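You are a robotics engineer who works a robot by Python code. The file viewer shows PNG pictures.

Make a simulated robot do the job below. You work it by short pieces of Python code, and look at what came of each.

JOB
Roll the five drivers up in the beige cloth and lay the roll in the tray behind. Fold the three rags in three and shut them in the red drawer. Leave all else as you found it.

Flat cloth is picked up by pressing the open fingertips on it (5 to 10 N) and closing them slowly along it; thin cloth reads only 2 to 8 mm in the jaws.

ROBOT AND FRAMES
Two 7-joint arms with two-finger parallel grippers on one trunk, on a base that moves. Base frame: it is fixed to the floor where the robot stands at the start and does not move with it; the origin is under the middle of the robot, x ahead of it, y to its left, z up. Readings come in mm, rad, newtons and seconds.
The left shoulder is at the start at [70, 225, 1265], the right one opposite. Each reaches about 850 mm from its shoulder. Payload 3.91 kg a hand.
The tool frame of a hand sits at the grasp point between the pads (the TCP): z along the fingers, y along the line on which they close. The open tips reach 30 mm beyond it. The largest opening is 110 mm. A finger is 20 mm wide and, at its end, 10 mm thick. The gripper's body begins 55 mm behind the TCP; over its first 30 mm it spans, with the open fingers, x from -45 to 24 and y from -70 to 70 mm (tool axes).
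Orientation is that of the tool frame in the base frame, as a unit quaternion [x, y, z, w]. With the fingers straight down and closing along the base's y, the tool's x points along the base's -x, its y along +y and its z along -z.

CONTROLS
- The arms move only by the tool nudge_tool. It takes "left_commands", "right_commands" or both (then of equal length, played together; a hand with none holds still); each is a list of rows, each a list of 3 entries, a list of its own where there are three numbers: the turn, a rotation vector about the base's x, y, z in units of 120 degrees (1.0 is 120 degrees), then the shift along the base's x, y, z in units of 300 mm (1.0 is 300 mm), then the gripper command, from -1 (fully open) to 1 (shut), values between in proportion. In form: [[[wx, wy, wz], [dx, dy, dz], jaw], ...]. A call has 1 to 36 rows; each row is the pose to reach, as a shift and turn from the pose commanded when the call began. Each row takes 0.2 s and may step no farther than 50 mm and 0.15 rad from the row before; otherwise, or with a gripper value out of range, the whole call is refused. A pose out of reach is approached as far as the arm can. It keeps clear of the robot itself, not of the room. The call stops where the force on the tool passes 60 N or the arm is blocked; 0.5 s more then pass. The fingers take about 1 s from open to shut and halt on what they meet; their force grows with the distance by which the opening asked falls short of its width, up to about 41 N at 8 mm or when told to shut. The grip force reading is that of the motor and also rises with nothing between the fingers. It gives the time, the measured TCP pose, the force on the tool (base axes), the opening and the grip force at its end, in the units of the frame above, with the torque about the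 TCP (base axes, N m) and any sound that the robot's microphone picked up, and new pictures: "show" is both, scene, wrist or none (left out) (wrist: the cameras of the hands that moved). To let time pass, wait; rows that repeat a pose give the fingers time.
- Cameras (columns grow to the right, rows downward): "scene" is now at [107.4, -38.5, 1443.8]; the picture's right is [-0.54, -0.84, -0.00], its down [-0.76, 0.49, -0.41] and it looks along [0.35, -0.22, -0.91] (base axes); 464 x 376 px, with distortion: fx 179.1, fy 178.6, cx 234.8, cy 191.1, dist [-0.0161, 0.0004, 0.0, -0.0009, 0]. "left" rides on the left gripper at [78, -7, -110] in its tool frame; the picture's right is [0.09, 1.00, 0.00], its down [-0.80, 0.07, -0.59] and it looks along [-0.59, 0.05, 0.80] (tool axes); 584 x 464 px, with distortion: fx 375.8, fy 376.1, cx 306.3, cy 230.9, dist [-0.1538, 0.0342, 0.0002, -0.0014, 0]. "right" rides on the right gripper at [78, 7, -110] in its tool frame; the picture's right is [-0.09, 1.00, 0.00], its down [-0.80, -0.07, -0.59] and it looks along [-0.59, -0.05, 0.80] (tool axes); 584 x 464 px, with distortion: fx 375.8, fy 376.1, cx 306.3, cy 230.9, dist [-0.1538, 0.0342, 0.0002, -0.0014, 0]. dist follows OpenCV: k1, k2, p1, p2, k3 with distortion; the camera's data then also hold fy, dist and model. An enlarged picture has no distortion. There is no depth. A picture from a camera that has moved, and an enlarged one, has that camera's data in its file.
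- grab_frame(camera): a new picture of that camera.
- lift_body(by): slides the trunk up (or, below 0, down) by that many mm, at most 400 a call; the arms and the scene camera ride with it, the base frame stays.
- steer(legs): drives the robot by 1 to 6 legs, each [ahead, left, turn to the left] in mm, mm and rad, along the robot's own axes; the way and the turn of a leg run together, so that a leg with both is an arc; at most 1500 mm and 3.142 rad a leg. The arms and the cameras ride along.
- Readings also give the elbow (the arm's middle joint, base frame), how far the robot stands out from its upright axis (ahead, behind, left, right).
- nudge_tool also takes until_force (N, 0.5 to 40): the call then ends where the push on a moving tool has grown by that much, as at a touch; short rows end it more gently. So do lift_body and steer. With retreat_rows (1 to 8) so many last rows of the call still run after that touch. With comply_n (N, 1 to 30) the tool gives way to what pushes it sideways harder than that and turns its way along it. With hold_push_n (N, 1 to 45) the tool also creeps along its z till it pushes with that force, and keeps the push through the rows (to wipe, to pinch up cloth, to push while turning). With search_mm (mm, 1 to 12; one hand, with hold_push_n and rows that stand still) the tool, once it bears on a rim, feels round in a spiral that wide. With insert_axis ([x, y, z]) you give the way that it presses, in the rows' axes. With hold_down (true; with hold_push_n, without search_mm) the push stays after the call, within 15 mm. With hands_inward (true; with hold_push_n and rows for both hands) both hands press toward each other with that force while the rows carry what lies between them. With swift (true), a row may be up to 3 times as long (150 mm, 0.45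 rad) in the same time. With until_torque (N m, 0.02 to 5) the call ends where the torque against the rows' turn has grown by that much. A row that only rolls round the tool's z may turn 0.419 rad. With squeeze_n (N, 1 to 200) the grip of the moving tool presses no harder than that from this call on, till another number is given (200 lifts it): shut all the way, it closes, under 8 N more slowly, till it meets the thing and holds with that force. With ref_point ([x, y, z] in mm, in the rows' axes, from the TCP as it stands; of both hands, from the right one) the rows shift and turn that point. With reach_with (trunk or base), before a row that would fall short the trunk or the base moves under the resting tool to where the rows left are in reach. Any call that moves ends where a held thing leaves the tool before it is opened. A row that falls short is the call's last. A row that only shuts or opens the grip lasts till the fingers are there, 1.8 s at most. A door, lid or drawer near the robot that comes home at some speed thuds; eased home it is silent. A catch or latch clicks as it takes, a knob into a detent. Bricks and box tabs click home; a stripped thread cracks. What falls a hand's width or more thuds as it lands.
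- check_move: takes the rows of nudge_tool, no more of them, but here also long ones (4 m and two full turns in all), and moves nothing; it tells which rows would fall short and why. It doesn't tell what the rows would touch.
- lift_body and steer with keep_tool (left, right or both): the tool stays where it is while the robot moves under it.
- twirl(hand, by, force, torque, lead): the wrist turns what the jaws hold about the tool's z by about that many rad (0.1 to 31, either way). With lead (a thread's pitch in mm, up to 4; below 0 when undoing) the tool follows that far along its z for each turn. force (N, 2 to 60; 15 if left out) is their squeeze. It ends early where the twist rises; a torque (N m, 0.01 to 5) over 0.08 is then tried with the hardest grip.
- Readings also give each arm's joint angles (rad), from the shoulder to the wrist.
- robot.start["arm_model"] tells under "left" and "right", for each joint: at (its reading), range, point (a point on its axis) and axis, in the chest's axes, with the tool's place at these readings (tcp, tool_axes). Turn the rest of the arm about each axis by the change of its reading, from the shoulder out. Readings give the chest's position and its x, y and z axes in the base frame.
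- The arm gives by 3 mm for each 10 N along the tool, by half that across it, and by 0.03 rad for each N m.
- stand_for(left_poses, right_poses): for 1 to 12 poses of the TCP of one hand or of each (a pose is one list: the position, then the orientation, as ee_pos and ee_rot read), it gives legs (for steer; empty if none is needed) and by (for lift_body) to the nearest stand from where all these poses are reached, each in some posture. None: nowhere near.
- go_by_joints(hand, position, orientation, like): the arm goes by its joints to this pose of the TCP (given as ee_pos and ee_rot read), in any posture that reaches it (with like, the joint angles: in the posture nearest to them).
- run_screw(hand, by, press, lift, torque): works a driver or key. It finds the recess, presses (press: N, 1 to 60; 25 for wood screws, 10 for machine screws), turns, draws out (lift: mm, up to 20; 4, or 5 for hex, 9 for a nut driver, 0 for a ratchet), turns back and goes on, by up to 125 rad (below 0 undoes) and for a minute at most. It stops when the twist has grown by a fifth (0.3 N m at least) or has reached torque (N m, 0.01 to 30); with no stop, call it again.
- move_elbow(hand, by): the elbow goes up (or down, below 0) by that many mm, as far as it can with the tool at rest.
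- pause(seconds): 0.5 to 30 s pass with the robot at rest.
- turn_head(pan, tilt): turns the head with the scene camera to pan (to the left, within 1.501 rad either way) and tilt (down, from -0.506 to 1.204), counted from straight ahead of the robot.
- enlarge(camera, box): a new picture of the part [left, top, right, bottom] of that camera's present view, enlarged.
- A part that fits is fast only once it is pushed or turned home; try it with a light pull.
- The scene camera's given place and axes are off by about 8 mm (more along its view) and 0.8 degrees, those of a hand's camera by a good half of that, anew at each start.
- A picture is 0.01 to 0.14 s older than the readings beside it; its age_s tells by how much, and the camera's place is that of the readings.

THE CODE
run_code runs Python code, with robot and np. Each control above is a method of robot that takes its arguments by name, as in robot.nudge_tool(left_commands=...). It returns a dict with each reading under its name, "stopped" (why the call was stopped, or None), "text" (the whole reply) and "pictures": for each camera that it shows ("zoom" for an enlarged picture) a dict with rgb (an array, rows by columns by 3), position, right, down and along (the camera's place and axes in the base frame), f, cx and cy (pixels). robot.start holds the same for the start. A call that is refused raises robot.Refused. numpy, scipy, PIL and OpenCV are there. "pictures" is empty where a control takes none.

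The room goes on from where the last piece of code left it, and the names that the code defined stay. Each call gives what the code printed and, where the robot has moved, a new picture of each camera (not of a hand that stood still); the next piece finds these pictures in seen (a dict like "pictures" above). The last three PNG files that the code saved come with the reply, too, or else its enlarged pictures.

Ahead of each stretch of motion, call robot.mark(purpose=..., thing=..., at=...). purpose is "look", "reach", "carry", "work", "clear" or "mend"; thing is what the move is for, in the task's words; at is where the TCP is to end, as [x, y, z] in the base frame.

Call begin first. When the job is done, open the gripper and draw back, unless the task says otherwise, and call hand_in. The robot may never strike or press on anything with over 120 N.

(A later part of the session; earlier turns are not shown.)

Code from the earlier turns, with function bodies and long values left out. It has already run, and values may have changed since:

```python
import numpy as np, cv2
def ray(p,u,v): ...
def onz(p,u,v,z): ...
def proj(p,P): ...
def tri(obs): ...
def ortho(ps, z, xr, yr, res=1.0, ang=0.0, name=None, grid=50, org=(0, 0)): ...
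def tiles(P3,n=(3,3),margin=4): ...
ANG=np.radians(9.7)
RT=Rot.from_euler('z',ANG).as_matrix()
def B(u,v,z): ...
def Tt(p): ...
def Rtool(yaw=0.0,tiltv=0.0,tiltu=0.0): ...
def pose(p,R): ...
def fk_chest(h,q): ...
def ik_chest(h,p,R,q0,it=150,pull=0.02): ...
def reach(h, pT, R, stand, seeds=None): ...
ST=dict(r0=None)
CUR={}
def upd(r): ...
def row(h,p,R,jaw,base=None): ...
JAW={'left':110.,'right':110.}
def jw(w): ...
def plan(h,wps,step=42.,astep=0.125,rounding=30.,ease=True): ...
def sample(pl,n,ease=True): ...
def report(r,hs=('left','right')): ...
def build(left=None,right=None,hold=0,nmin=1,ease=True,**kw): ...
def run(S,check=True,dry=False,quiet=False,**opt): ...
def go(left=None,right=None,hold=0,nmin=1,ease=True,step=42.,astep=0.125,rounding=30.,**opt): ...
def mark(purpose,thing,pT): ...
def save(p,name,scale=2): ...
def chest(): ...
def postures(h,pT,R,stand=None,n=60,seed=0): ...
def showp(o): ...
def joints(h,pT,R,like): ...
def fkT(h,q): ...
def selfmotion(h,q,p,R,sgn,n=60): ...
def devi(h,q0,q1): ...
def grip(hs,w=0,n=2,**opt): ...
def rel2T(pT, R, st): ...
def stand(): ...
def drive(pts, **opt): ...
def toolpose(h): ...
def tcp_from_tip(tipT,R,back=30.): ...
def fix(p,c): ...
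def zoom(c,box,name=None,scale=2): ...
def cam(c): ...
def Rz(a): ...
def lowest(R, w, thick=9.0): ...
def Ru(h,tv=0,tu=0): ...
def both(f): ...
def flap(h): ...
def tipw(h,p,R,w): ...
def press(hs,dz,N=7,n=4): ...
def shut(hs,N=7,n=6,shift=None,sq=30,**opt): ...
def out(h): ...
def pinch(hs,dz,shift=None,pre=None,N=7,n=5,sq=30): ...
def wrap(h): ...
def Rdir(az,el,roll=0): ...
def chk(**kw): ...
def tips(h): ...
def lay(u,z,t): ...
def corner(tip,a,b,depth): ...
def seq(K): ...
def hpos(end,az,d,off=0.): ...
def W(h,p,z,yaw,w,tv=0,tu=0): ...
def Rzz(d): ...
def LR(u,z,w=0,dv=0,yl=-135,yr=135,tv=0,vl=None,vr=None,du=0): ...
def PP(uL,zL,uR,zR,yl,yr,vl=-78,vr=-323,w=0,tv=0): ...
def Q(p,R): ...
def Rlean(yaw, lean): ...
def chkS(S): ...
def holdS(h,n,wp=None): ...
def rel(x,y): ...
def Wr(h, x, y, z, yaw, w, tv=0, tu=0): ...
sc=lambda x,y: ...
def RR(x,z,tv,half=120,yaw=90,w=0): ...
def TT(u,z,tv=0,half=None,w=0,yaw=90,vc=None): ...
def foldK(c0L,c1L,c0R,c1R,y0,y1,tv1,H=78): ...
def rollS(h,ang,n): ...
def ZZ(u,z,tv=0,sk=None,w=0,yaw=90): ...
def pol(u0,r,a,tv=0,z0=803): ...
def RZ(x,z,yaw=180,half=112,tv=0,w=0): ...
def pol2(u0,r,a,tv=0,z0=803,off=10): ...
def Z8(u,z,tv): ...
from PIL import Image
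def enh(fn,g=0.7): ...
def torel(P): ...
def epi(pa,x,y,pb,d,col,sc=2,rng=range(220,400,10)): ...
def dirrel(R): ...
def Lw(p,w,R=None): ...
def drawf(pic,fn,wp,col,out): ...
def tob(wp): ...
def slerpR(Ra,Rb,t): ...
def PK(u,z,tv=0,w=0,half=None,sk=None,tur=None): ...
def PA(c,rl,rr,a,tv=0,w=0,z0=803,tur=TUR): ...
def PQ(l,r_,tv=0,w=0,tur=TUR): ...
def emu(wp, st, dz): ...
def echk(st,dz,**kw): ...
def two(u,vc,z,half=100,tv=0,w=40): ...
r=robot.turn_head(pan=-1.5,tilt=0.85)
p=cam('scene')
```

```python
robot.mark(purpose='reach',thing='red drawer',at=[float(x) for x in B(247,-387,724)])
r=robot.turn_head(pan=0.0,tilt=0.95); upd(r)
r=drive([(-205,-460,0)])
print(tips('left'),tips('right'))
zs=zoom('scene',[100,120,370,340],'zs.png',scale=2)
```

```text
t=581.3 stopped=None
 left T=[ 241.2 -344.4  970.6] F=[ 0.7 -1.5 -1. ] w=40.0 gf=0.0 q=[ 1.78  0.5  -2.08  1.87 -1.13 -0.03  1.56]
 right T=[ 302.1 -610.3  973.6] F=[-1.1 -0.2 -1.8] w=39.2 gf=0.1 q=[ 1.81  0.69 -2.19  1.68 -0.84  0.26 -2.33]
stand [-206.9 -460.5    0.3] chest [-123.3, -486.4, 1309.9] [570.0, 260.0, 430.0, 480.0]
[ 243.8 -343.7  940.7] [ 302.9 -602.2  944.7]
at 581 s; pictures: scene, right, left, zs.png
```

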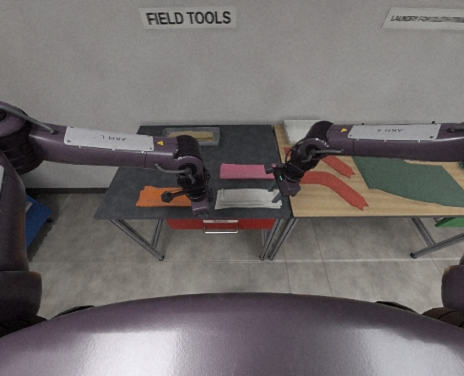

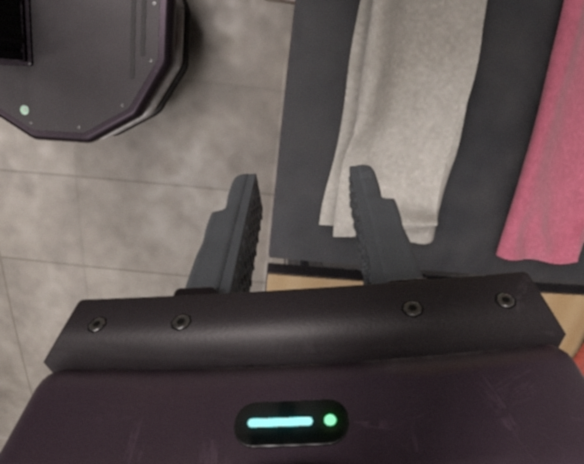

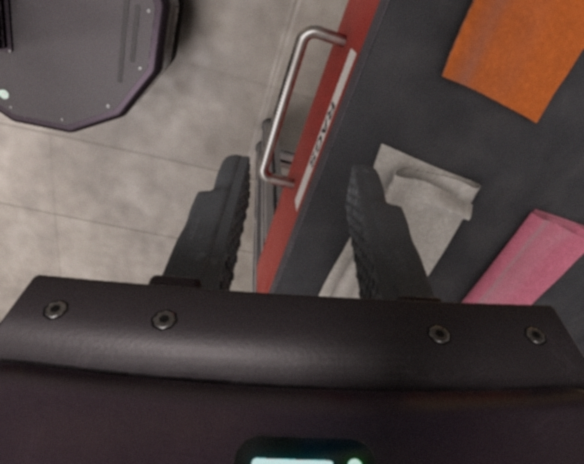

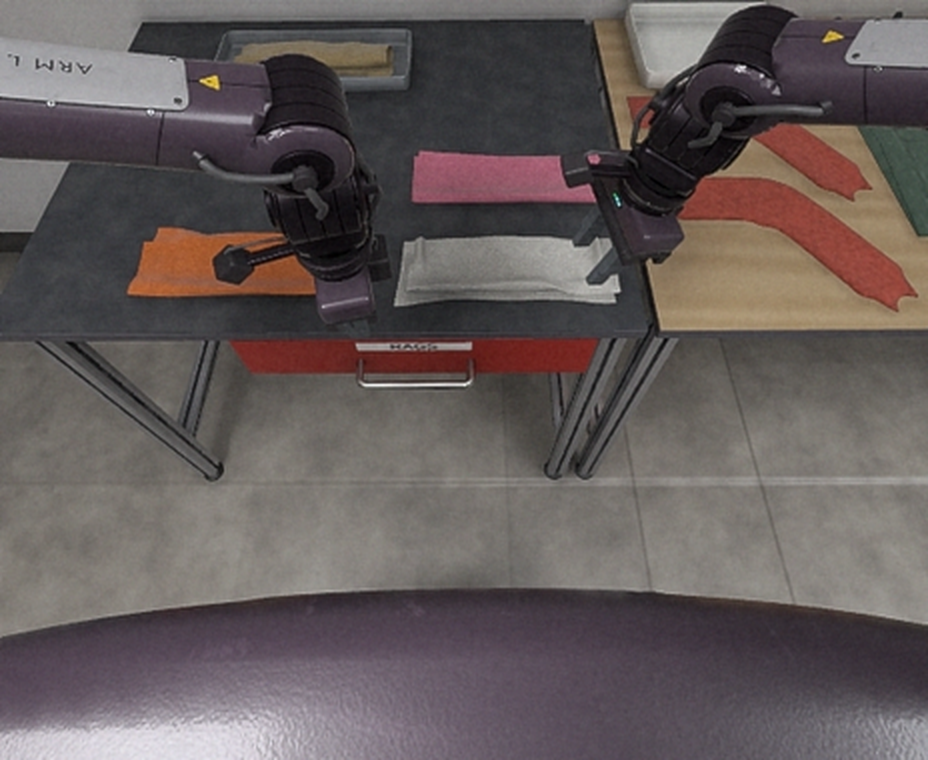

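```python
zl=zoom('left',[220,10,400,210],'zl.png',scale=2)
zs=zoom('scene',[160,205,290,250],'zs.png',scale=2)
```

```text
at 581 s; pictures: zl.png, zs.png
```

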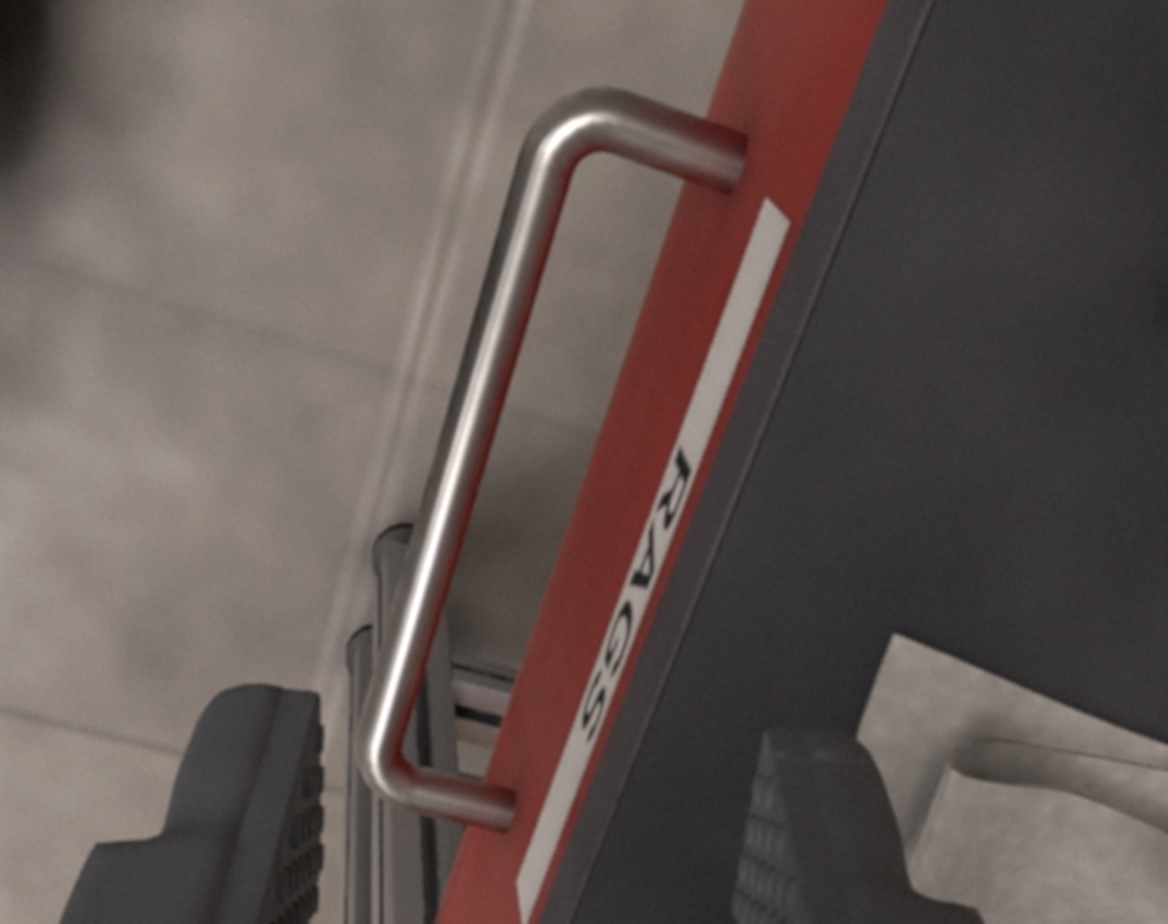

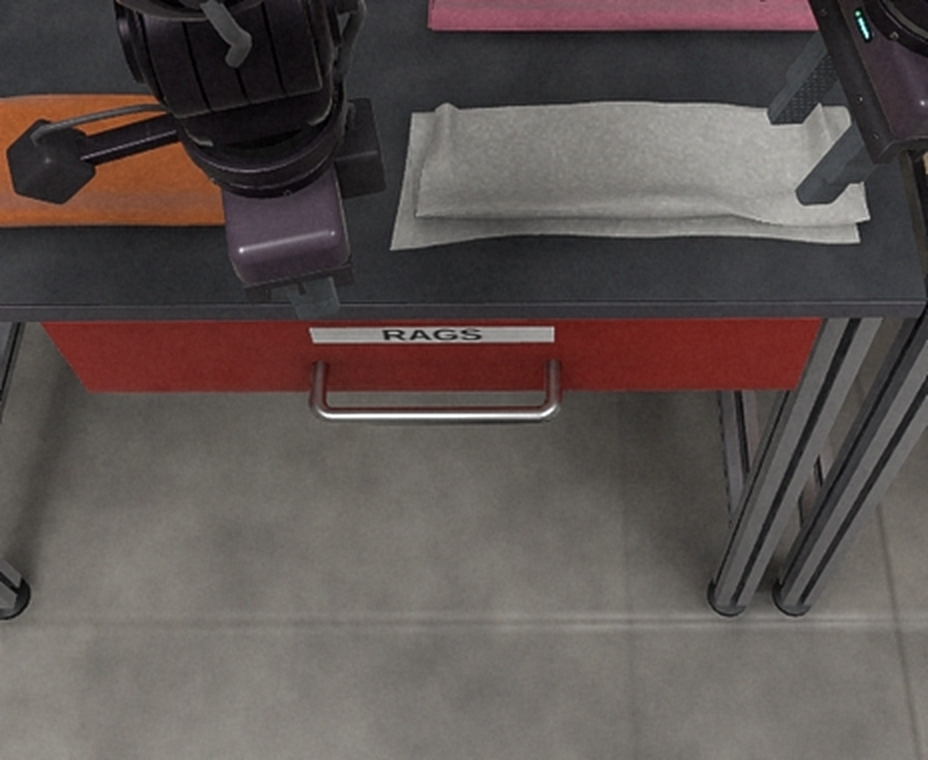

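```python
for n_,a,b in [('postL',(738,165),(321,366)),('postR',(512,810),(553,364)),('bendL',(572,125),(321,411)),('bendR',(385,778),(550,411)),('label BL',(766,198),(313,343)),('label TL',(791,222),(309,327)),('label BR',(517,882),(553,342)),('white BL',(893,633),(390,249))]:
    X,e=tri([(zl,a[0]/2,a[1]/2),(zs,b[0]/2,b[1]/2)]); print(n_,Tt(X),e)
print('table edge',Tt(onz(zl,930/2,0,800)),Tt(onz(zl,575/2,910/2,800)),Tt(onz(zs,100/2,305/2,800)),Tt(onz(zs,900/2,301/2,800)))
def onu(p,x,y,u):
    o,d=ray(p,x,y); oT=Tt(o); dT=Tt(o+d*100)-oT; return oT+dT*(u-oT[0])/dT[0]
for a in[(40,322),(90,392),(825,318),(797,389)]: print('front',onu(zs,a[0]/2,a[1]/2,293))
for a in[(545,180),(480,390),(400,690)]: print('bar',Tt(onz(zl,a[0]/2,a[1]/2,712)))
```

```text
postL [ 299.5 -310.3  682.9] [np.float64(1.0), np.float64(1.0)]
postR [ 293.2 -470.9  701.8] [np.float64(1.3), np.float64(1.3)]
bendL [ 261.6 -314.   691.4] [np.float64(0.7), np.float64(0.7)]
bendR [ 257.9 -468.7  705.1] [np.float64(1.1), np.float64(1.1)]
label BL [ 298.3 -310.4  722.2] [np.float64(1.1), np.float64(1.1)]
label TL [ 299.3 -310.7  743.9] [np.float64(1.0), np.float64(1.0)]
label BR [ 291.8 -470.5  739.2] [np.float64(1.4), np.float64(1.4)]
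white BL [ 331.7 -366.2  793.3] [np.float64(2.5), np.float64(2.5)]
table edge [ 293.8 -270.3  800. ] [ 292.2 -439.5  800. ] [ 285.4 -191.5  800. ] [ 289.2 -682.3  800. ]
front [ 293.  -140.7  761.4]
front [ 293.  -141.3  650.6]
front [ 293.  -642.5  769.2]
front [ 293.  -643.3  658.4]
bar [ 256.2 -322.5  712. ]
bar [ 254.9 -366.7  712. ]
bar [ 255.7 -441.1  712. ]
at 581 s; pictures: none, as the robot has not moved
```

```python
HB=np.array([257.,-388,704]); RH=Rtool(-90,45,0); dH=np.array([0.7071,0,-0.7071])
mark('reach','red drawer',HB)
r=robot.lift_body(by=-140,keep_tool='right'); upd(r); report(r); print(r['chest position'],tips('left'),tips('right'))
Lw_=[tipw('left',HB-dH*45,RH,32)]
Rw_=[W('right',(480,-645),930,180,42,25)]
print(chk(left=Lw_,right=Rw_))
print(chk(left=Lw_+[tipw('left',HB+dH*14+[du,0,0],RH,32) for du in(0,-150,-300)]))
```

```text
t=583.9 stopped=None
 left T=[ 241.6 -344.2  831.5] F=[0.4 0.5 1.3] w=40.0 gf=0.0 q=[ 1.77  0.5  -2.08  1.86 -1.13 -0.04  1.55]
 right T=[ 302.7 -610.1  974. ] F=[-0.4 -0.4 -1. ] w=39.2 gf=0.1 q=[ 2.09  0.73 -2.09  1.76 -1.07  0.46 -2.28]
[-123.1, -486.2, 1172.2] [ 244.1 -343.6  801.6] [ 303.6 -602.   945.1]
ok n=16
ok n=16
at 584 s; pictures: scene, left
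```

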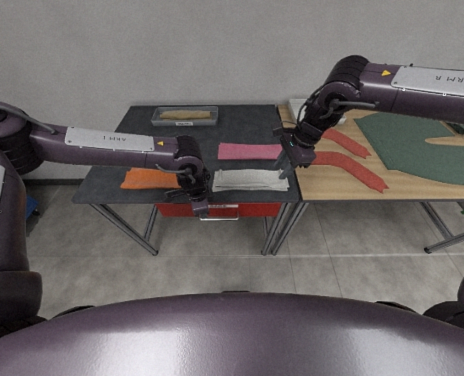

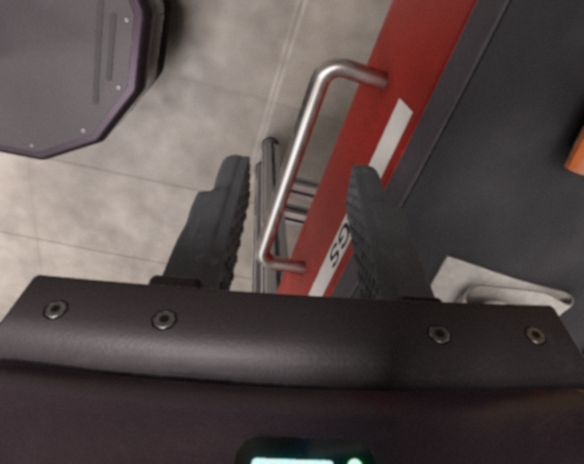

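```python
p2=cam('left')
for n_,a,b,c in [('postL',(738,165),(385,80),(321,366)),('postR',(512,810),(304,268),(553,364)),('bendL',(572,125),(326,72),(321,411)),('bendR',(385,778),(268,259),(550,411))]:
    X,e=tri([(zl,a[0]/2,a[1]/2),(p2,*b)]); X2,e2=tri([(zl,a[0]/2,a[1]/2),(p2,*b),(zs,c[0]/2,c[1]/2)]); print(n_,Tt(X),e,Tt(X2))
mark('reach','red drawer',HB)
r=go(left=Lw_,right=Rw_)
```

```text
postL [ 292.5 -307.5  717.6] [np.float64(0.1), np.float64(0.1)] [ 299.6 -310.9  688. ]
postR [ 291.2 -464.4  715.8] [np.float64(0.0), np.float64(0.0)] [ 292.6 -470.4  706.2]
bendL [ 254.8 -310.1  732.5] [np.float64(1.4), np.float64(1.4)] [ 260.4 -315.3  697.3]
bendR [ 259.5 -465.   712.6] [np.float64(1.7), np.float64(1.7)] [ 259.3 -468.7  706. ]
t=587.4 stopped=None
 left T=[ 204.4 -387.4  755.8] F=[-0.3  0.7 -1.1] w=34.0 gf=0.1 q=[ 1.49  0.21 -2.29  1.99 -1.09 -1.14  1.82]
 right T=[ 467.5 -644.6  956.6] F=[-2.   0.4 -1.3] w=42.4 gf=0.1 q=[ 1.83  0.52 -1.91  1.28 -1.12 -0.03 -0.78]
  | left joints allow a turn about the tool's z of: [5.236, -4.887]
  | right joints allow a turn about the tool's z of: [4.014, -2.443]
at 587 s; pictures: scene, right, left
```

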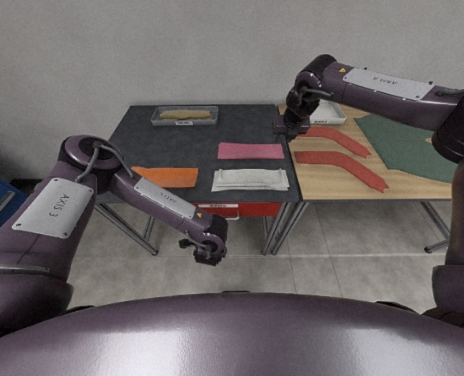

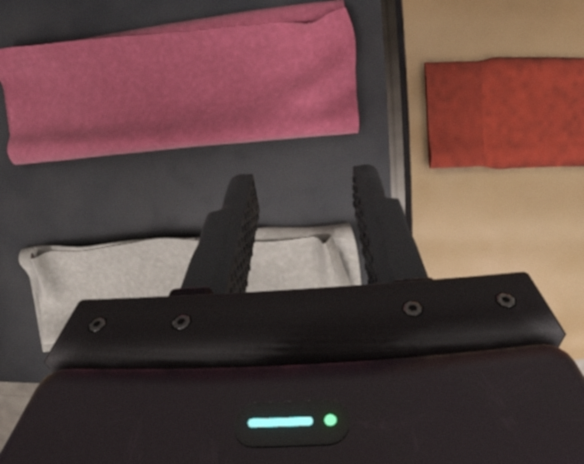

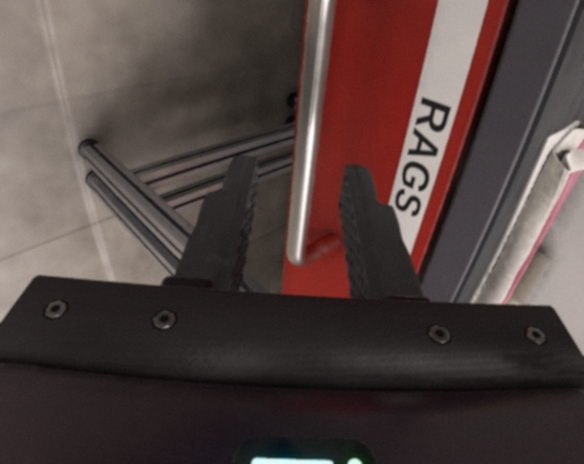

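```python
p3=cam('left')
def plane(p,a,b):
    o,d1=ray(p,*a);_,d2=ray(p,*b); n=np.cross(d1,d2); n/=np.linalg.norm(n); return n,n@o
n1,c1=plane(p3,(321.5,10),(297,245)); n2,c2=plane(p2,(317,92),(270,235))
nv=RT@np.array([0,1,0.])
for v in(-340,-388,-440):
    X=np.linalg.solve(np.array([n1,n2,nv]),[c1,c2,nv@B(0,v,0)]); print(Tt(X))
X,e=tri([(p3,333,243),(p2,304,268)]); print('postR',Tt(X),e)
```

```text
[ 257.4 -340.   708.6]
[ 257.5 -388.   708.1]
[ 257.7 -440.   707.5]
postR [ 293.7 -472.2  708.2] [np.float64(1.1), np.float64(1.1)]
at 587 s; pictures: none, as the robot has not moved
```

```python
HB=np.array([257.5,-388,708])
mark('reach','red drawer',HB-dH*15)
S=build(left=[tipw('left',HB+dH*15,RH,30)],step=20)
p,R,w=S['left'][-1]; S['left']+=[(p,R,0)]*2
r=run(S,squeeze_n=200)
print(tips('left'))
```

```text
t=589.5 stopped=None
 left T=[ 248.  -387.6  718.5] F=[0.3 0.8 4.8] w=11.6 gf=40.6 q=[ 1.48  0.22 -2.38  1.82 -0.7  -1.06  1.48]
  | left joints allow a turn about the tool's z of: [4.712, -4.887]
[ 268.1 -388.   697.4]
at 590 s; pictures: scene, left
```

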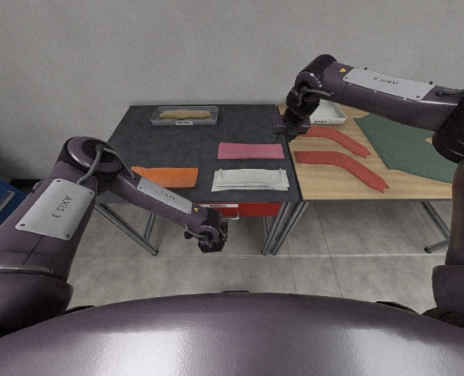

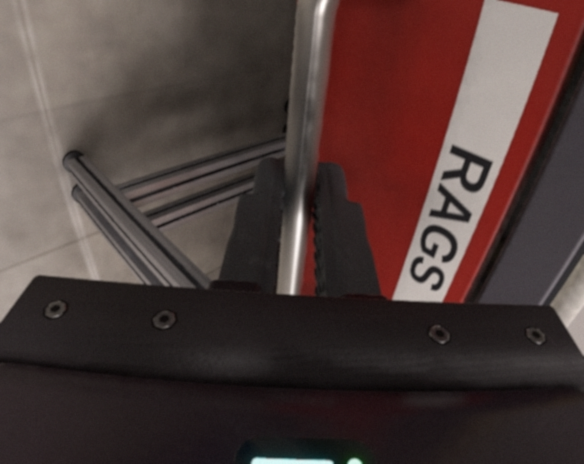

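```python
def lineS(h,dT,steps):
    p,R=CUR[h]; d=RT@np.array(dT,float); d/=np.linalg.norm(d); return [(p+d*s,R,JAW[h]) for s in np.cumsum(steps)]
S={'left':lineS('left',(-1,0,0),[3,5,7,10,13,16,18,18,18,16,14,12,10])}
print(chkS(S))
mark('work','red drawer',Tt(S['left'][-1][0]))
r=run(S,check=False,comply_n=6)
print(tips('left'))
zs=zoom('scene',[130,160,330,300],'zs.png',scale=2)
```

```text
ok
t=592.5 stopped=None
 left T=[  92.9 -386.5  718.5] F=[12.3  2.7  1.4] w=11.6 gf=40.9 q=[ 0.99  0.42 -2.1   2.06 -0.96 -1.63  1.44]
  | left joints allow a turn about the tool's z of: [1.047, -2.443]
[ 114.4 -386.3  697.6]
at 593 s; pictures: scene, left, zs.png
```

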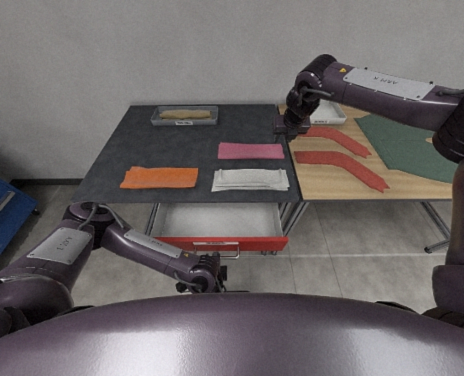

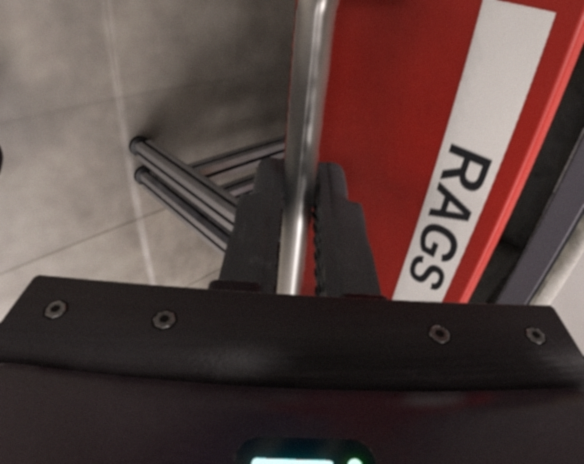

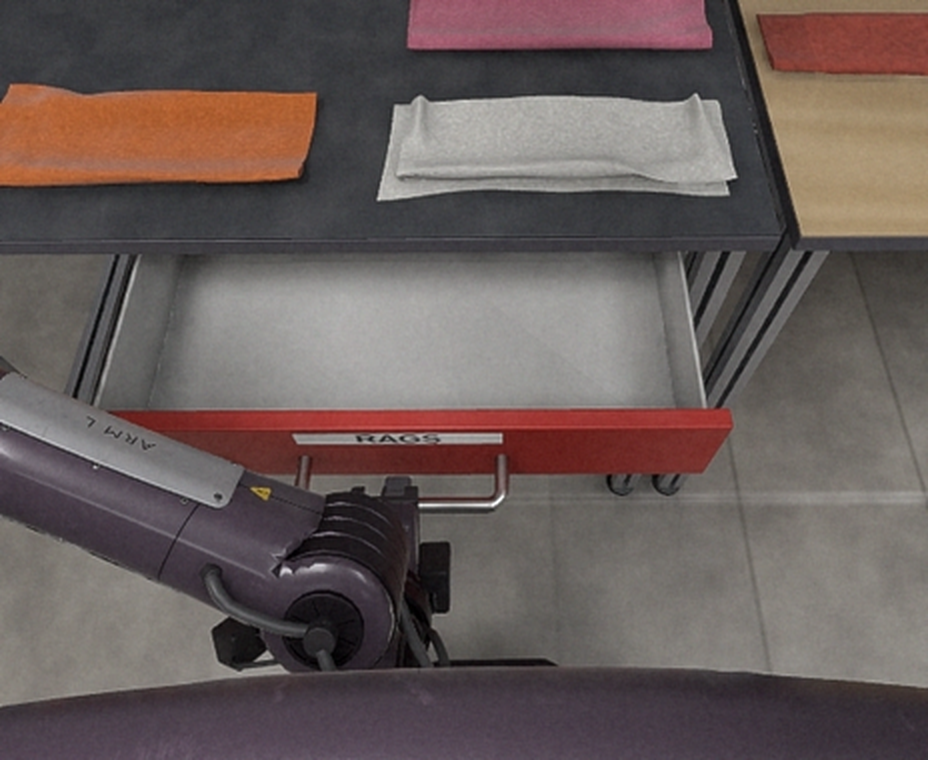

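```python
S={'left':lineS('left',(-1,0,0),[10]*18)}
print(chkS(S))
```

```text
left | row 18: joint 3, 6 at its end (1 is at the shoulder); short by 5.0 mm and 0.0 rad
at 593 s; pictures: scene
```

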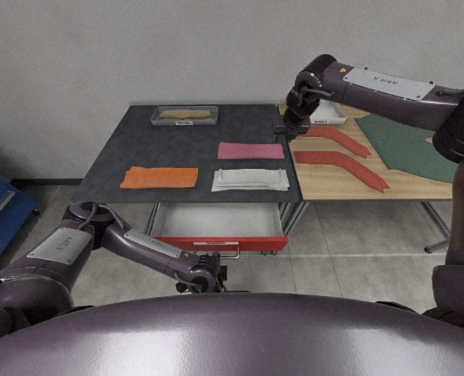

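```python
S={'left':lineS('left',(-1,0,0),[5]*32)}
mark('work','red drawer',Tt(S['left'][-1][0]))
r=run(S,check=False,comply_n=6,until_force=14)
print(tips('left'))
zs=zoom('scene',[110,160,350,310],'zs.png',scale=2)
```

```text
t=599.3 stopped=None
 left T=[ -68.4 -385.2  718.6] F=[12.3  3.1 -1.9] w=11.6 gf=40.6 q=[ 0.69  0.32 -2.31  2.1  -0.68 -2.04  1.36]
  | left joints allow a turn about the tool's z of: [0.524, -1.745]
[ -47.  -384.8  697.6]
at 599 s; pictures: scene, left, zs.png
```

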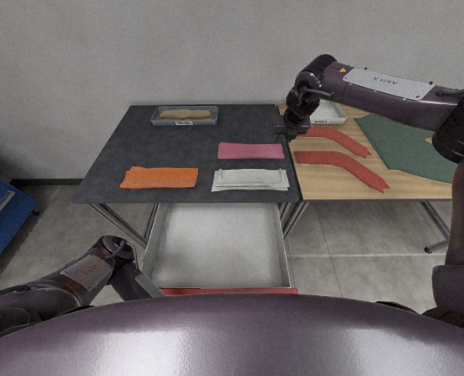

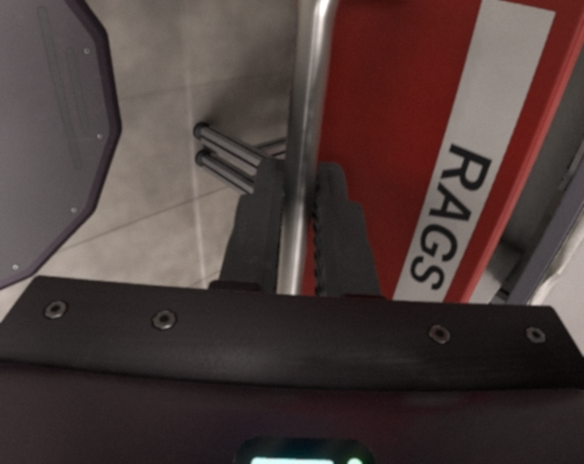

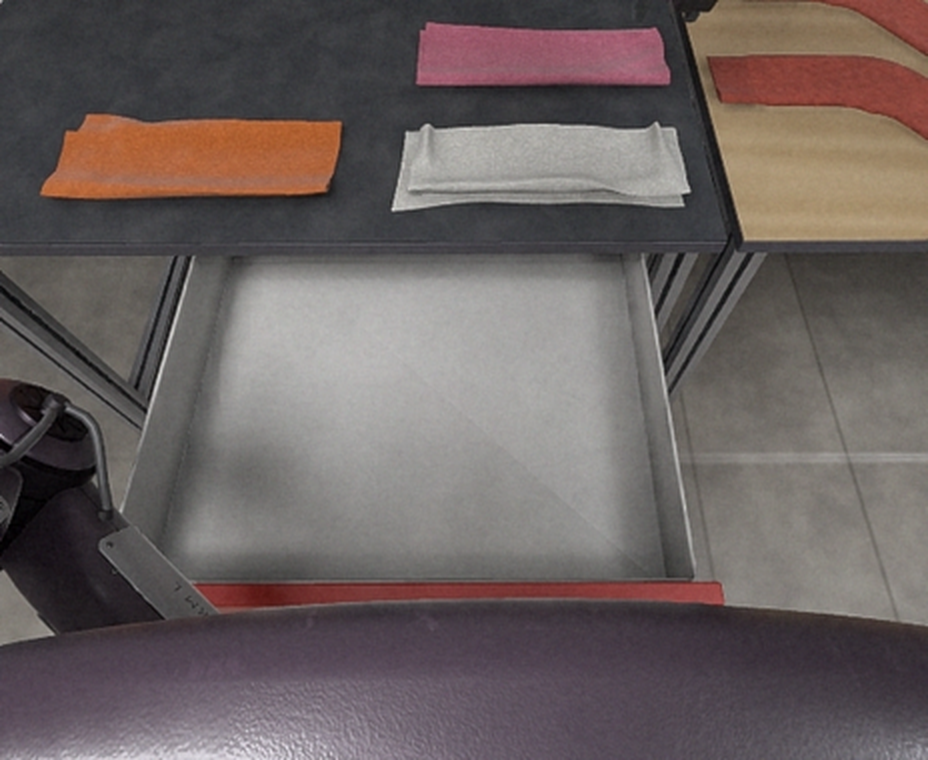

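```python
print(ST['last']['left_elbow'], Tt(ST['last']['left_elbow']), ST['last']['chest position'])
for z in(745,755,765):
    print('top',z,[np.round(Tt(onz(zs,x/2,y/2,z))[:2]) for x,y in[(693,578),(642,255),(196,257),(120,515)]])
for z in(660,670,680,690):
    print('floor',z,[np.round(Tt(onz(zs,x/2,y/2,z))[:2]) for x,y in[(665,578),(622,262),(232,262),(168,530)]])
print('front top',[np.round(Tt(onz(zs,x/2,y/2,772))) for x,y in[(722,583),(724,603),(200,584)]])
z2=zoom('scene',[110,135,310,205],'zs.png',scale=2)
ortho([z2],803,(280,640),(-720,40),0.7,ang=ANG,name='o.png',grid=50);
pr_=cam('right'); ortho([pr_],803,(320,640),(-720,-340),0.4,ang=ANG,name='o2.png',grid=50);
```

```text
[59.0, -146.0, 937.1] [  33.6 -153.9  937.1] [-122.4, -485.9, 1169.3]
top 745 [array([   3., -627.]), array([ 306., -627.]), array([ 302., -156.]), array([  49., -154.])]
top 755 [array([   2., -624.]), array([ 299., -624.]), array([ 296., -161.]), array([  47., -159.])]
top 765 [array([   1., -622.]), array([ 293., -621.]), array([ 290., -166.]), array([  45., -164.])]
floor 660 [array([  13., -625.]), array([ 348., -625.]), array([ 347., -159.]), array([  52., -161.])]
floor 670 [array([  12., -623.]), array([ 342., -622.]), array([ 341., -163.]), array([  51., -166.])]
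floor 680 [array([  11., -620.]), array([ 336., -620.]), array([ 335., -168.]), array([  49., -170.])]
floor 690 [array([  10., -618.]), array([ 330., -618.]), array([ 329., -172.]), array([  47., -174.])]
front top [array([  -4., -641.,  772.]), array([ -17., -640.,  772.]), array([  -5., -243.,  772.])]
at 599 s; pictures: zs.png, o.png, o2.png
```

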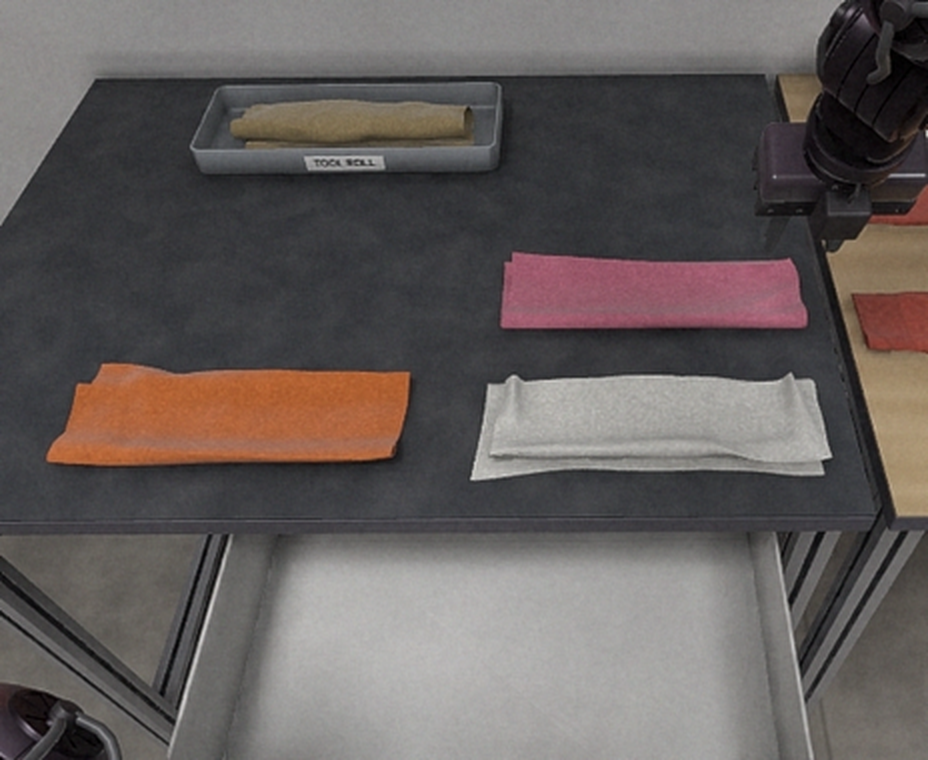

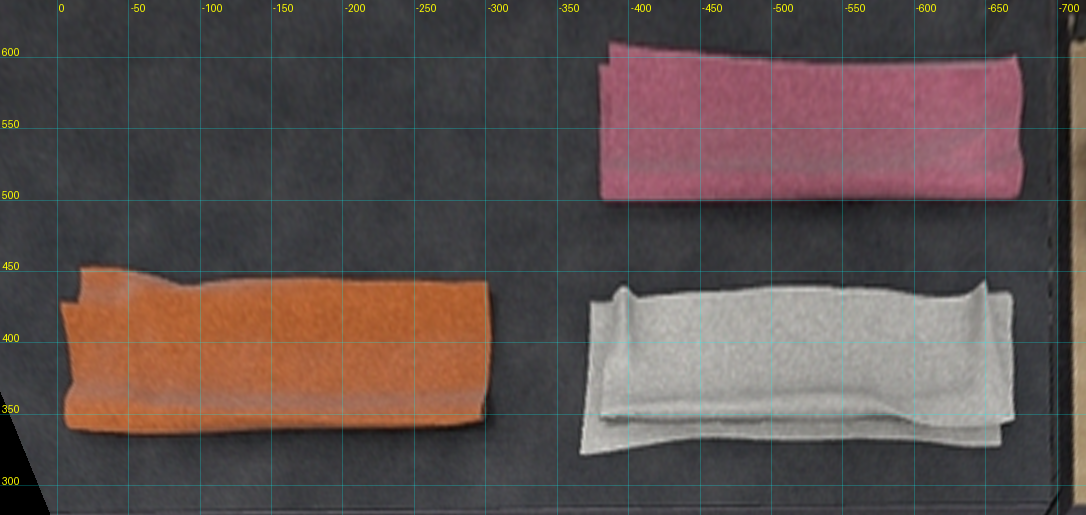

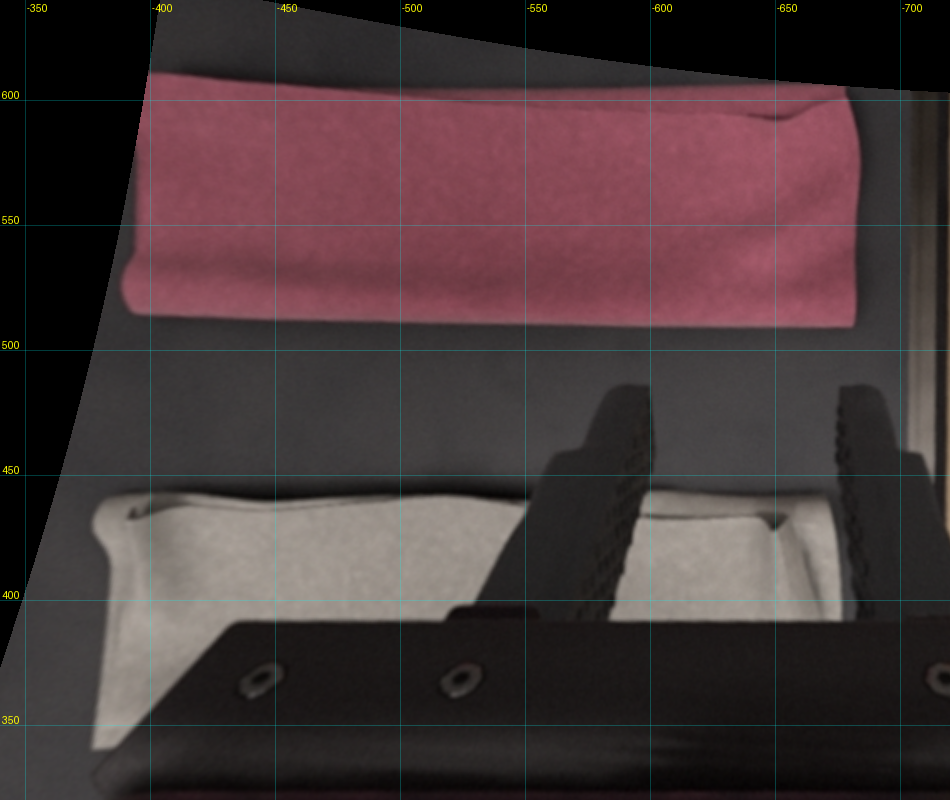

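```python
t0=tips('left')
def ends(uL,vL,uR,vR,z,w,tv): return dict(left=W('left',(uL,vL),z,-180,w,tv),right=W('right',(uR,vR),z,180,w,tv))
hov=ends(553,-427,551,-642,835,46,30)
La=[tipw('left',t0+[2,0,0],RH,32)]
Lb=[tipw('left',t0-dH*30+[5,0,8],Rtool(-90,38,0),34),W('left',(-50,-385),815,-100,38,20),W('left',(130,-390),900,-135,42,15),W('left',(430,-420),900,-175,46,25),hov['left']]
print(chk(left=La+Lb))
Rb=[hov['right']]
print(chk(left=La+Lb,right=Rb))
print(chk(**seq([hov,ends(559,-427,557,-642,800,46,30),ends(559,-445,557,-624,800,0,30)])))
```

```text
n=21 left | row 3: the arm would meet the robot's body; short by 29.0 mm and 0.105 rad
n=21 left | row 3: the arm would meet the robot's body; short by 29.0 mm and 0.105 rad
ok n=18
at 599 s; pictures: scene
```

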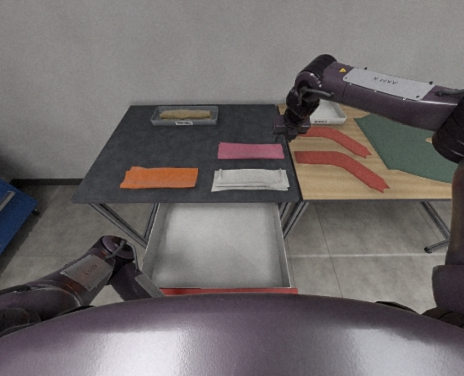

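```python
import itertools
for v1,tv1,z1,yaw1,tu1 in itertools.product((-340,-290),(45,30),(790,),(-90,-120),(0,-25)):
    Lb=[tipw('left',t0-dH*24+[2,0,0],RH,34),W('left',(-58,v1),z1,yaw1,38,tv1,tu1),W('left',(60,v1),815,yaw1-15,42,tv1-5,tu1),W('left',(230,-370),870,-150,44,25,tu1/2),W('left',(430,-420),885,-175,46,28),hov['left']]
    print(v1,tv1,z1,yaw1,tu1,chk(left=La+Lb)[:110])
```

```text
-340 45 790 -90 0 n=22 left | row 2: joint 3, 6 at its end (1 is at the shoulder); short by 36.0 mm and 0.017 rad
-340 45 790 -90 -25 n=24 left | row 2: joint 3, 6 at its end (1 is at the shoulder); short by 26.0 mm and 0.105 rad
-340 45 790 -120 0 n=22 left | row 2: joint 3, 6 at its end (1 is at the shoulder); short by 22.0 mm and 0.105 rad
-340 45 790 -120 -25 n=21 left | row 2: joint 3, 6 at its end (1 is at the shoulder); short by 28.0 mm and 0.087 rad
-340 30 790 -90 0 n=22 left | row 3: the arm would meet the robot's body; short by 32.0 mm and 0.087 rad
-340 30 790 -90 -25 n=24 left | row 3: the arm would meet the robot's body; short by 6.0 mm and 0.035 rad
-340 30 790 -120 0 n=22 left | row 4: the arm would meet the robot's body; short by 15.0 mm and 0.087 rad
-340 30 790 -120 -25 n=22 left | row 4: the arm would meet the robot's body; short by 24.0 mm and 0.122 rad
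-290 45 790 -90 0 n=23 left | row 2: joint 3, 6 at its end (1 is at the shoulder); short by 35.0 mm and 0.017 rad
-290 45 790 -90 -25 n=24 left | row 2: joint 3, 6 at its end (1 is at the shoulder); short by 32.0 mm and 0.105 rad
-290 45 790 -120 0 n=22 left | row 2: joint 3, 6 at its end (1 is at the shoulder); short by 26.0 mm and 0.105 rad
-290 45 790 -120 -25 n=21 left | row 2: joint 3, 6 at its end (1 is at the shoulder); short by 35.0 mm and 0.105 rad
-290 30 790 -90 0 n=22 left | row 3: the arm would meet the robot's body; short by 25.0 mm and 0.052 rad
-290 30 790 -90 -25 n=24 left | row 3: the arm would meet the robot's body; short by 7.0 mm and 0.017 rad
-290 30 790 -120 0 n=22 left | row 4: the arm would meet the robot's body; short by 23.0 mm and 0.105 rad
-290 30 790 -120 -25 n=22 left | row 4: the arm would meet the robot's body; short by 32.0 mm and 0.122 rad
at 599 s; pictures: scene
```

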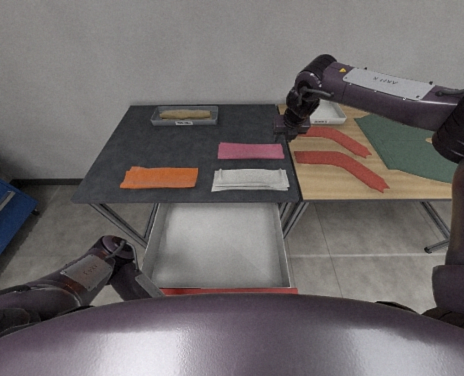

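```python
bar=t0-dH*15; print(bar)
def dv(tv): return np.array([np.sin(np.radians(tv)),0,-np.cos(np.radians(tv))])
for tva,tv1,tu1,v1 in itertools.product((30,20),(15,0),(-20,-40),(-350,-310)):
    Lb=[tipw('left',bar-dv(tva)*9,Rtool(-90,tva,-5),30),W('left',(-60,(v1-385)/2),750,-90,30,(tva+tv1)/2,tu1*0.7),W('left',(-50,v1),792,-95,34,tv1,tu1),W('left',(70,v1),815,-115,42,15,tu1*.8),W('left',(230,-370),870,-150,44,25,tu1/3),W('left',(430,-420),885,-175,46,28),hov['left']]
    print(tva,tv1,tu1,v1,chk(left=La+Lb)[:110])
```

```text
[ -57.6 -384.8  708.2]
30 15 -20 -350 n=24 left | row 4: the arm would meet the robot's body; short by 21.0 mm and 0.105 rad
30 15 -20 -310 n=24 left | row 4: the arm would meet the robot's body; short by 28.0 mm and 0.122 rad
30 15 -40 -350 n=27 left | row 4: the arm would meet the robot's body; short by 10.0 mm and 0.105 rad
30 15 -40 -310 n=27 left | row 4: the arm would meet the robot's body; short by 12.0 mm and 0.105 rad
30 0 -20 -350 n=26 left | row 4: the arm would meet the robot's body; short by 15.0 mm and 0.122 rad
30 0 -20 -310 n=26 left | row 4: the arm would meet the robot's body; short by 19.0 mm and 0.122 rad
30 0 -40 -350 n=29 left | row 4: the arm would meet the robot's body; short by 9.0 mm and 0.105 rad
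30 0 -40 -310 n=29 left | row 4: the arm would meet the robot's body; short by 11.0 mm and 0.105 rad
20 15 -20 -350 n=24 left | row 4: the arm would meet the robot's body; short by 5.0 mm and 0.07 rad
20 15 -20 -310 n=25 left | row 4: the arm would meet the robot's body; short by 4.0 mm and 0.052 rad
20 15 -40 -350 n=28 left | row 4: the arm would meet the robot's body; short by 3.0 mm and 0.052 rad
20 15 -40 -310 n=28 left | row 4: the arm would meet the robot's body; short by 3.0 mm and 0.052 rad
20 0 -20 -350 n=26 left | row 4: the arm would meet the robot's body; short by 4.0 mm and 0.052 rad
20 0 -20 -310 n=26 left | row 4: the arm would meet the robot's body; short by 4.0 mm and 0.052 rad
20 0 -40 -350 n=29 left | row 4: the arm would meet the robot's body; short by 3.0 mm and 0.052 rad
20 0 -40 -310 n=29 left | row 4: the arm would meet the robot's body; short by 3.0 mm and 0.052 rad
at 599 s; pictures: scene
```

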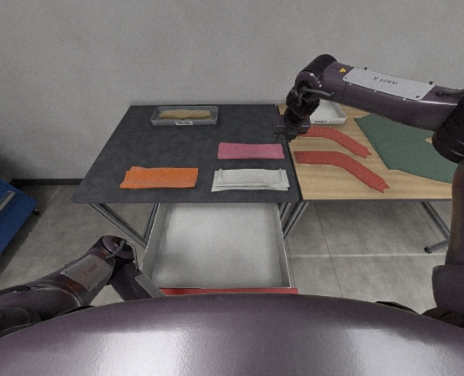

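```python
for tva,v1,v2,tv1,tu1 in itertools.product((32,),(-320,-270),(-260,-200),(25,10),(0,-20)):
    Lb=[tipw('left',bar-dv(tva)*9,Rtool(-90,tva,0),30),W('left',(-62,v1),720,-90,30,tva-4,tu1*0.7),W('left',(-52,v2),792,-95,34,tv1,tu1),W('left',(70,v2-20),820,-115,42,15,tu1*.8),W('left',(230,-340),870,-150,44,25,tu1/3),W('left',(430,-420),885,-175,46,28),hov['left']]
    print(tva,v1,v2,tv1,tu1,chk(left=La+Lb)[:110])
```

```text
32 -320 -260 25 0 n=24 left | row 4: the arm would meet the robot's body; short by 14.0 mm and 0.017 rad
32 -320 -260 25 -20 n=25 left | row 4: the arm would meet the robot's body; short by 18.0 mm and 0.07 rad
32 -320 -260 10 0 n=24 left | row 4: the arm would meet the robot's body; short by 15.0 mm and 0.017 rad
32 -320 -260 10 -20 n=25 left | row 4: the arm would meet the robot's body; short by 18.0 mm and 0.07 rad
32 -320 -200 25 0 n=25 left | row 4: the arm would meet the robot's body; short by 15.0 mm and 0.017 rad
32 -320 -200 25 -20 n=26 left | row 4: the arm would meet the robot's body; short by 18.0 mm and 0.07 rad
32 -320 -200 10 0 n=25 left | row 4: the arm would meet the robot's body; short by 14.0 mm and 0.017 rad
32 -320 -200 10 -20 n=26 left | row 4: the arm would meet the robot's body; short by 17.0 mm and 0.052 rad
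32 -270 -260 25 0 n=24 left | row 5: the arm would meet the robot's body; short by 19.0 mm and 0.017 rad
32 -270 -260 25 -20 n=25 left | row 6: joint 3, 5 at its end (1 is at the shoulder); short by 34.0 mm and 0.07 rad
32 -270 -260 10 0 n=25 left | row 5: the arm would meet the robot's body; short by 26.0 mm and 0.017 rad
32 -270 -260 10 -20 n=26 left | row 6: joint 3, 5 at its end (1 is at the shoulder); short by 26.0 mm and 0.087 rad
32 -270 -200 25 0 n=25 left | row 5: the arm would meet the robot's body; short by 28.0 mm and 0.017 rad
32 -270 -200 25 -20 n=26 left | row 6: joint 3, 5 at its end (1 is at the shoulder); short by 38.0 mm and 0.052 rad
32 -270 -200 10 0 n=25 left | row 5: the arm would meet the robot's body; short by 27.0 mm and 0.017 rad
32 -270 -200 10 -20 n=26 left | row 6: joint 3, 5 at its end (1 is at the shoulder); short by 37.0 mm and 0.105 rad
at 599 s; pictures: scene
```

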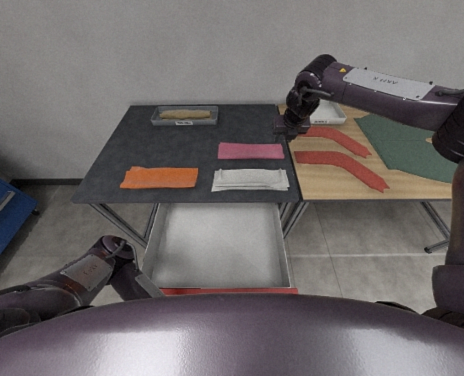

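```python
mark('clear','red drawer',bar-dv(32)*40)
S={'left':[(CUR['left'][0]+RT@np.array([2.,0,0]),CUR['left'][1],30)]*2}
r=run(S,check=False,quiet=True)
r=go(left=[tipw('left',bar-dv(32)*10,Rtool(-90,32,0),30)],step=15,astep=0.08)
print(tips('left'))
r=robot.lift_body(by=90); upd(r); report(r); print(r['chest position'],tips('left'),tips('right'))
hov=ends(553,-427,551,-642,835+90,46,30)
Lb=[W('left',(100,-388),825,-100,36,32),W('left',(230,-395),880,-130,42,30),W('left',(420,-420),925,-170,46,30),hov['left']]
print(chk(left=Lb,right=[hov['right']]))
```

```text
t=602.0 stopped=None
 left T=[ -82.4 -386.5  742.6] F=[ 0.4 -0.9  0.8] w=29.6 gf=0.0 q=[ 0.74  0.45 -2.25  2.3  -0.48 -1.85  1.06]
  | left joints allow a turn about the tool's z of: [0.349, -2.094]
[ -62.9 -384.8  716.7]
t=603.6 stopped=None
 left T=[ -82.1 -386.4  832.4] F=[-0.4  0.9 -0.2] w=29.6 gf=0.1 q=[ 0.74  0.45 -2.26  2.3  -0.49 -1.85  1.07]
 right T=[ 467.8 -644.9 1045.7] F=[-1.1 -0.4 -0.8] w=42.4 gf=0.0 q=[ 1.83  0.52 -1.91  1.28 -1.12 -0.03 -0.79]
[-123.6, -486.4, 1259.3] [ -66.3 -386.7  806.9] [ 480.4 -645.  1018.5]
ok n=18
at 604 s; pictures: scene, right, left
```

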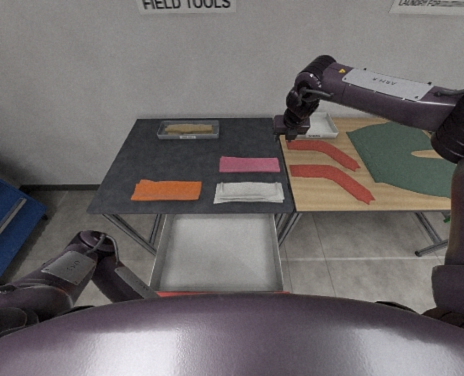

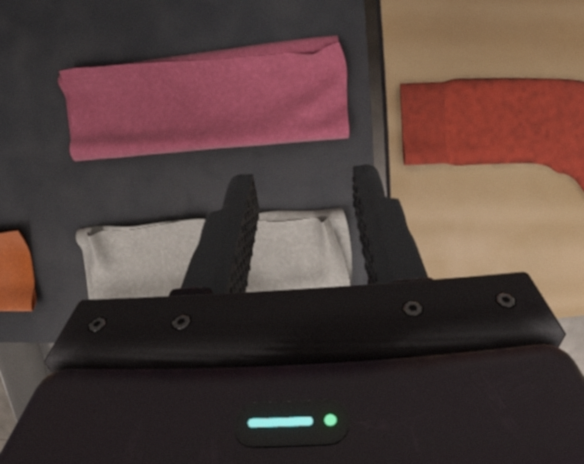

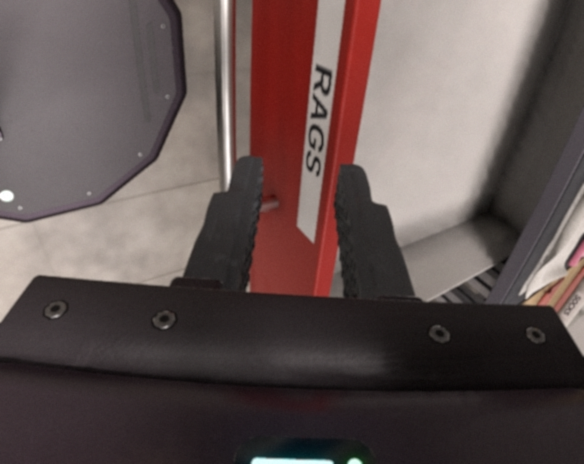

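```python
pl_=cam('left'); print('back corner',Tt(onz(pl_,487,213,668)))
mark('reach','pink rag',ends(559,-427,557,-642,803,46,30)['left'][0])
r=go(left=Lb,right=[hov['right']],quiet=True)
r=robot.lift_body(by=-90); upd(r); report(r); print(r['chest position'],tips('left'),tips('right'))
pl_,pr_=cam('left'),cam('right')
ortho([pl_],805,(480,640),(-520,-340),0.25,ang=ANG,name='o.png',grid=20);
ortho([pr_],805,(480,640),(-720,-540),0.25,ang=ANG,name='o2.png',grid=20);
```

```text
back corner [ 407.2 -627.3  668. ]
t=610.0 stopped=None
 left T=[ 536.9 -426.7  862.4] F=[-0.7  0.3 -0.7] w=46.4 gf=0.0 q=[ 1.1  -0.04 -0.69  0.66 -0.69 -1.03 -1.9 ]
 right T=[ 535.5 -642.3  862.9] F=[-1.4 -0.4 -1.1] w=45.2 gf=0.0 q=[ 1.61  0.34 -1.98  0.9  -0.84 -0.04 -0.92]
[-122.0, -486.3, 1170.4] [ 551.8 -426.6  836.4] [ 550.5 -642.3  836.9]
at 610 s; pictures: scene, right, left, o.png, o2.png
```

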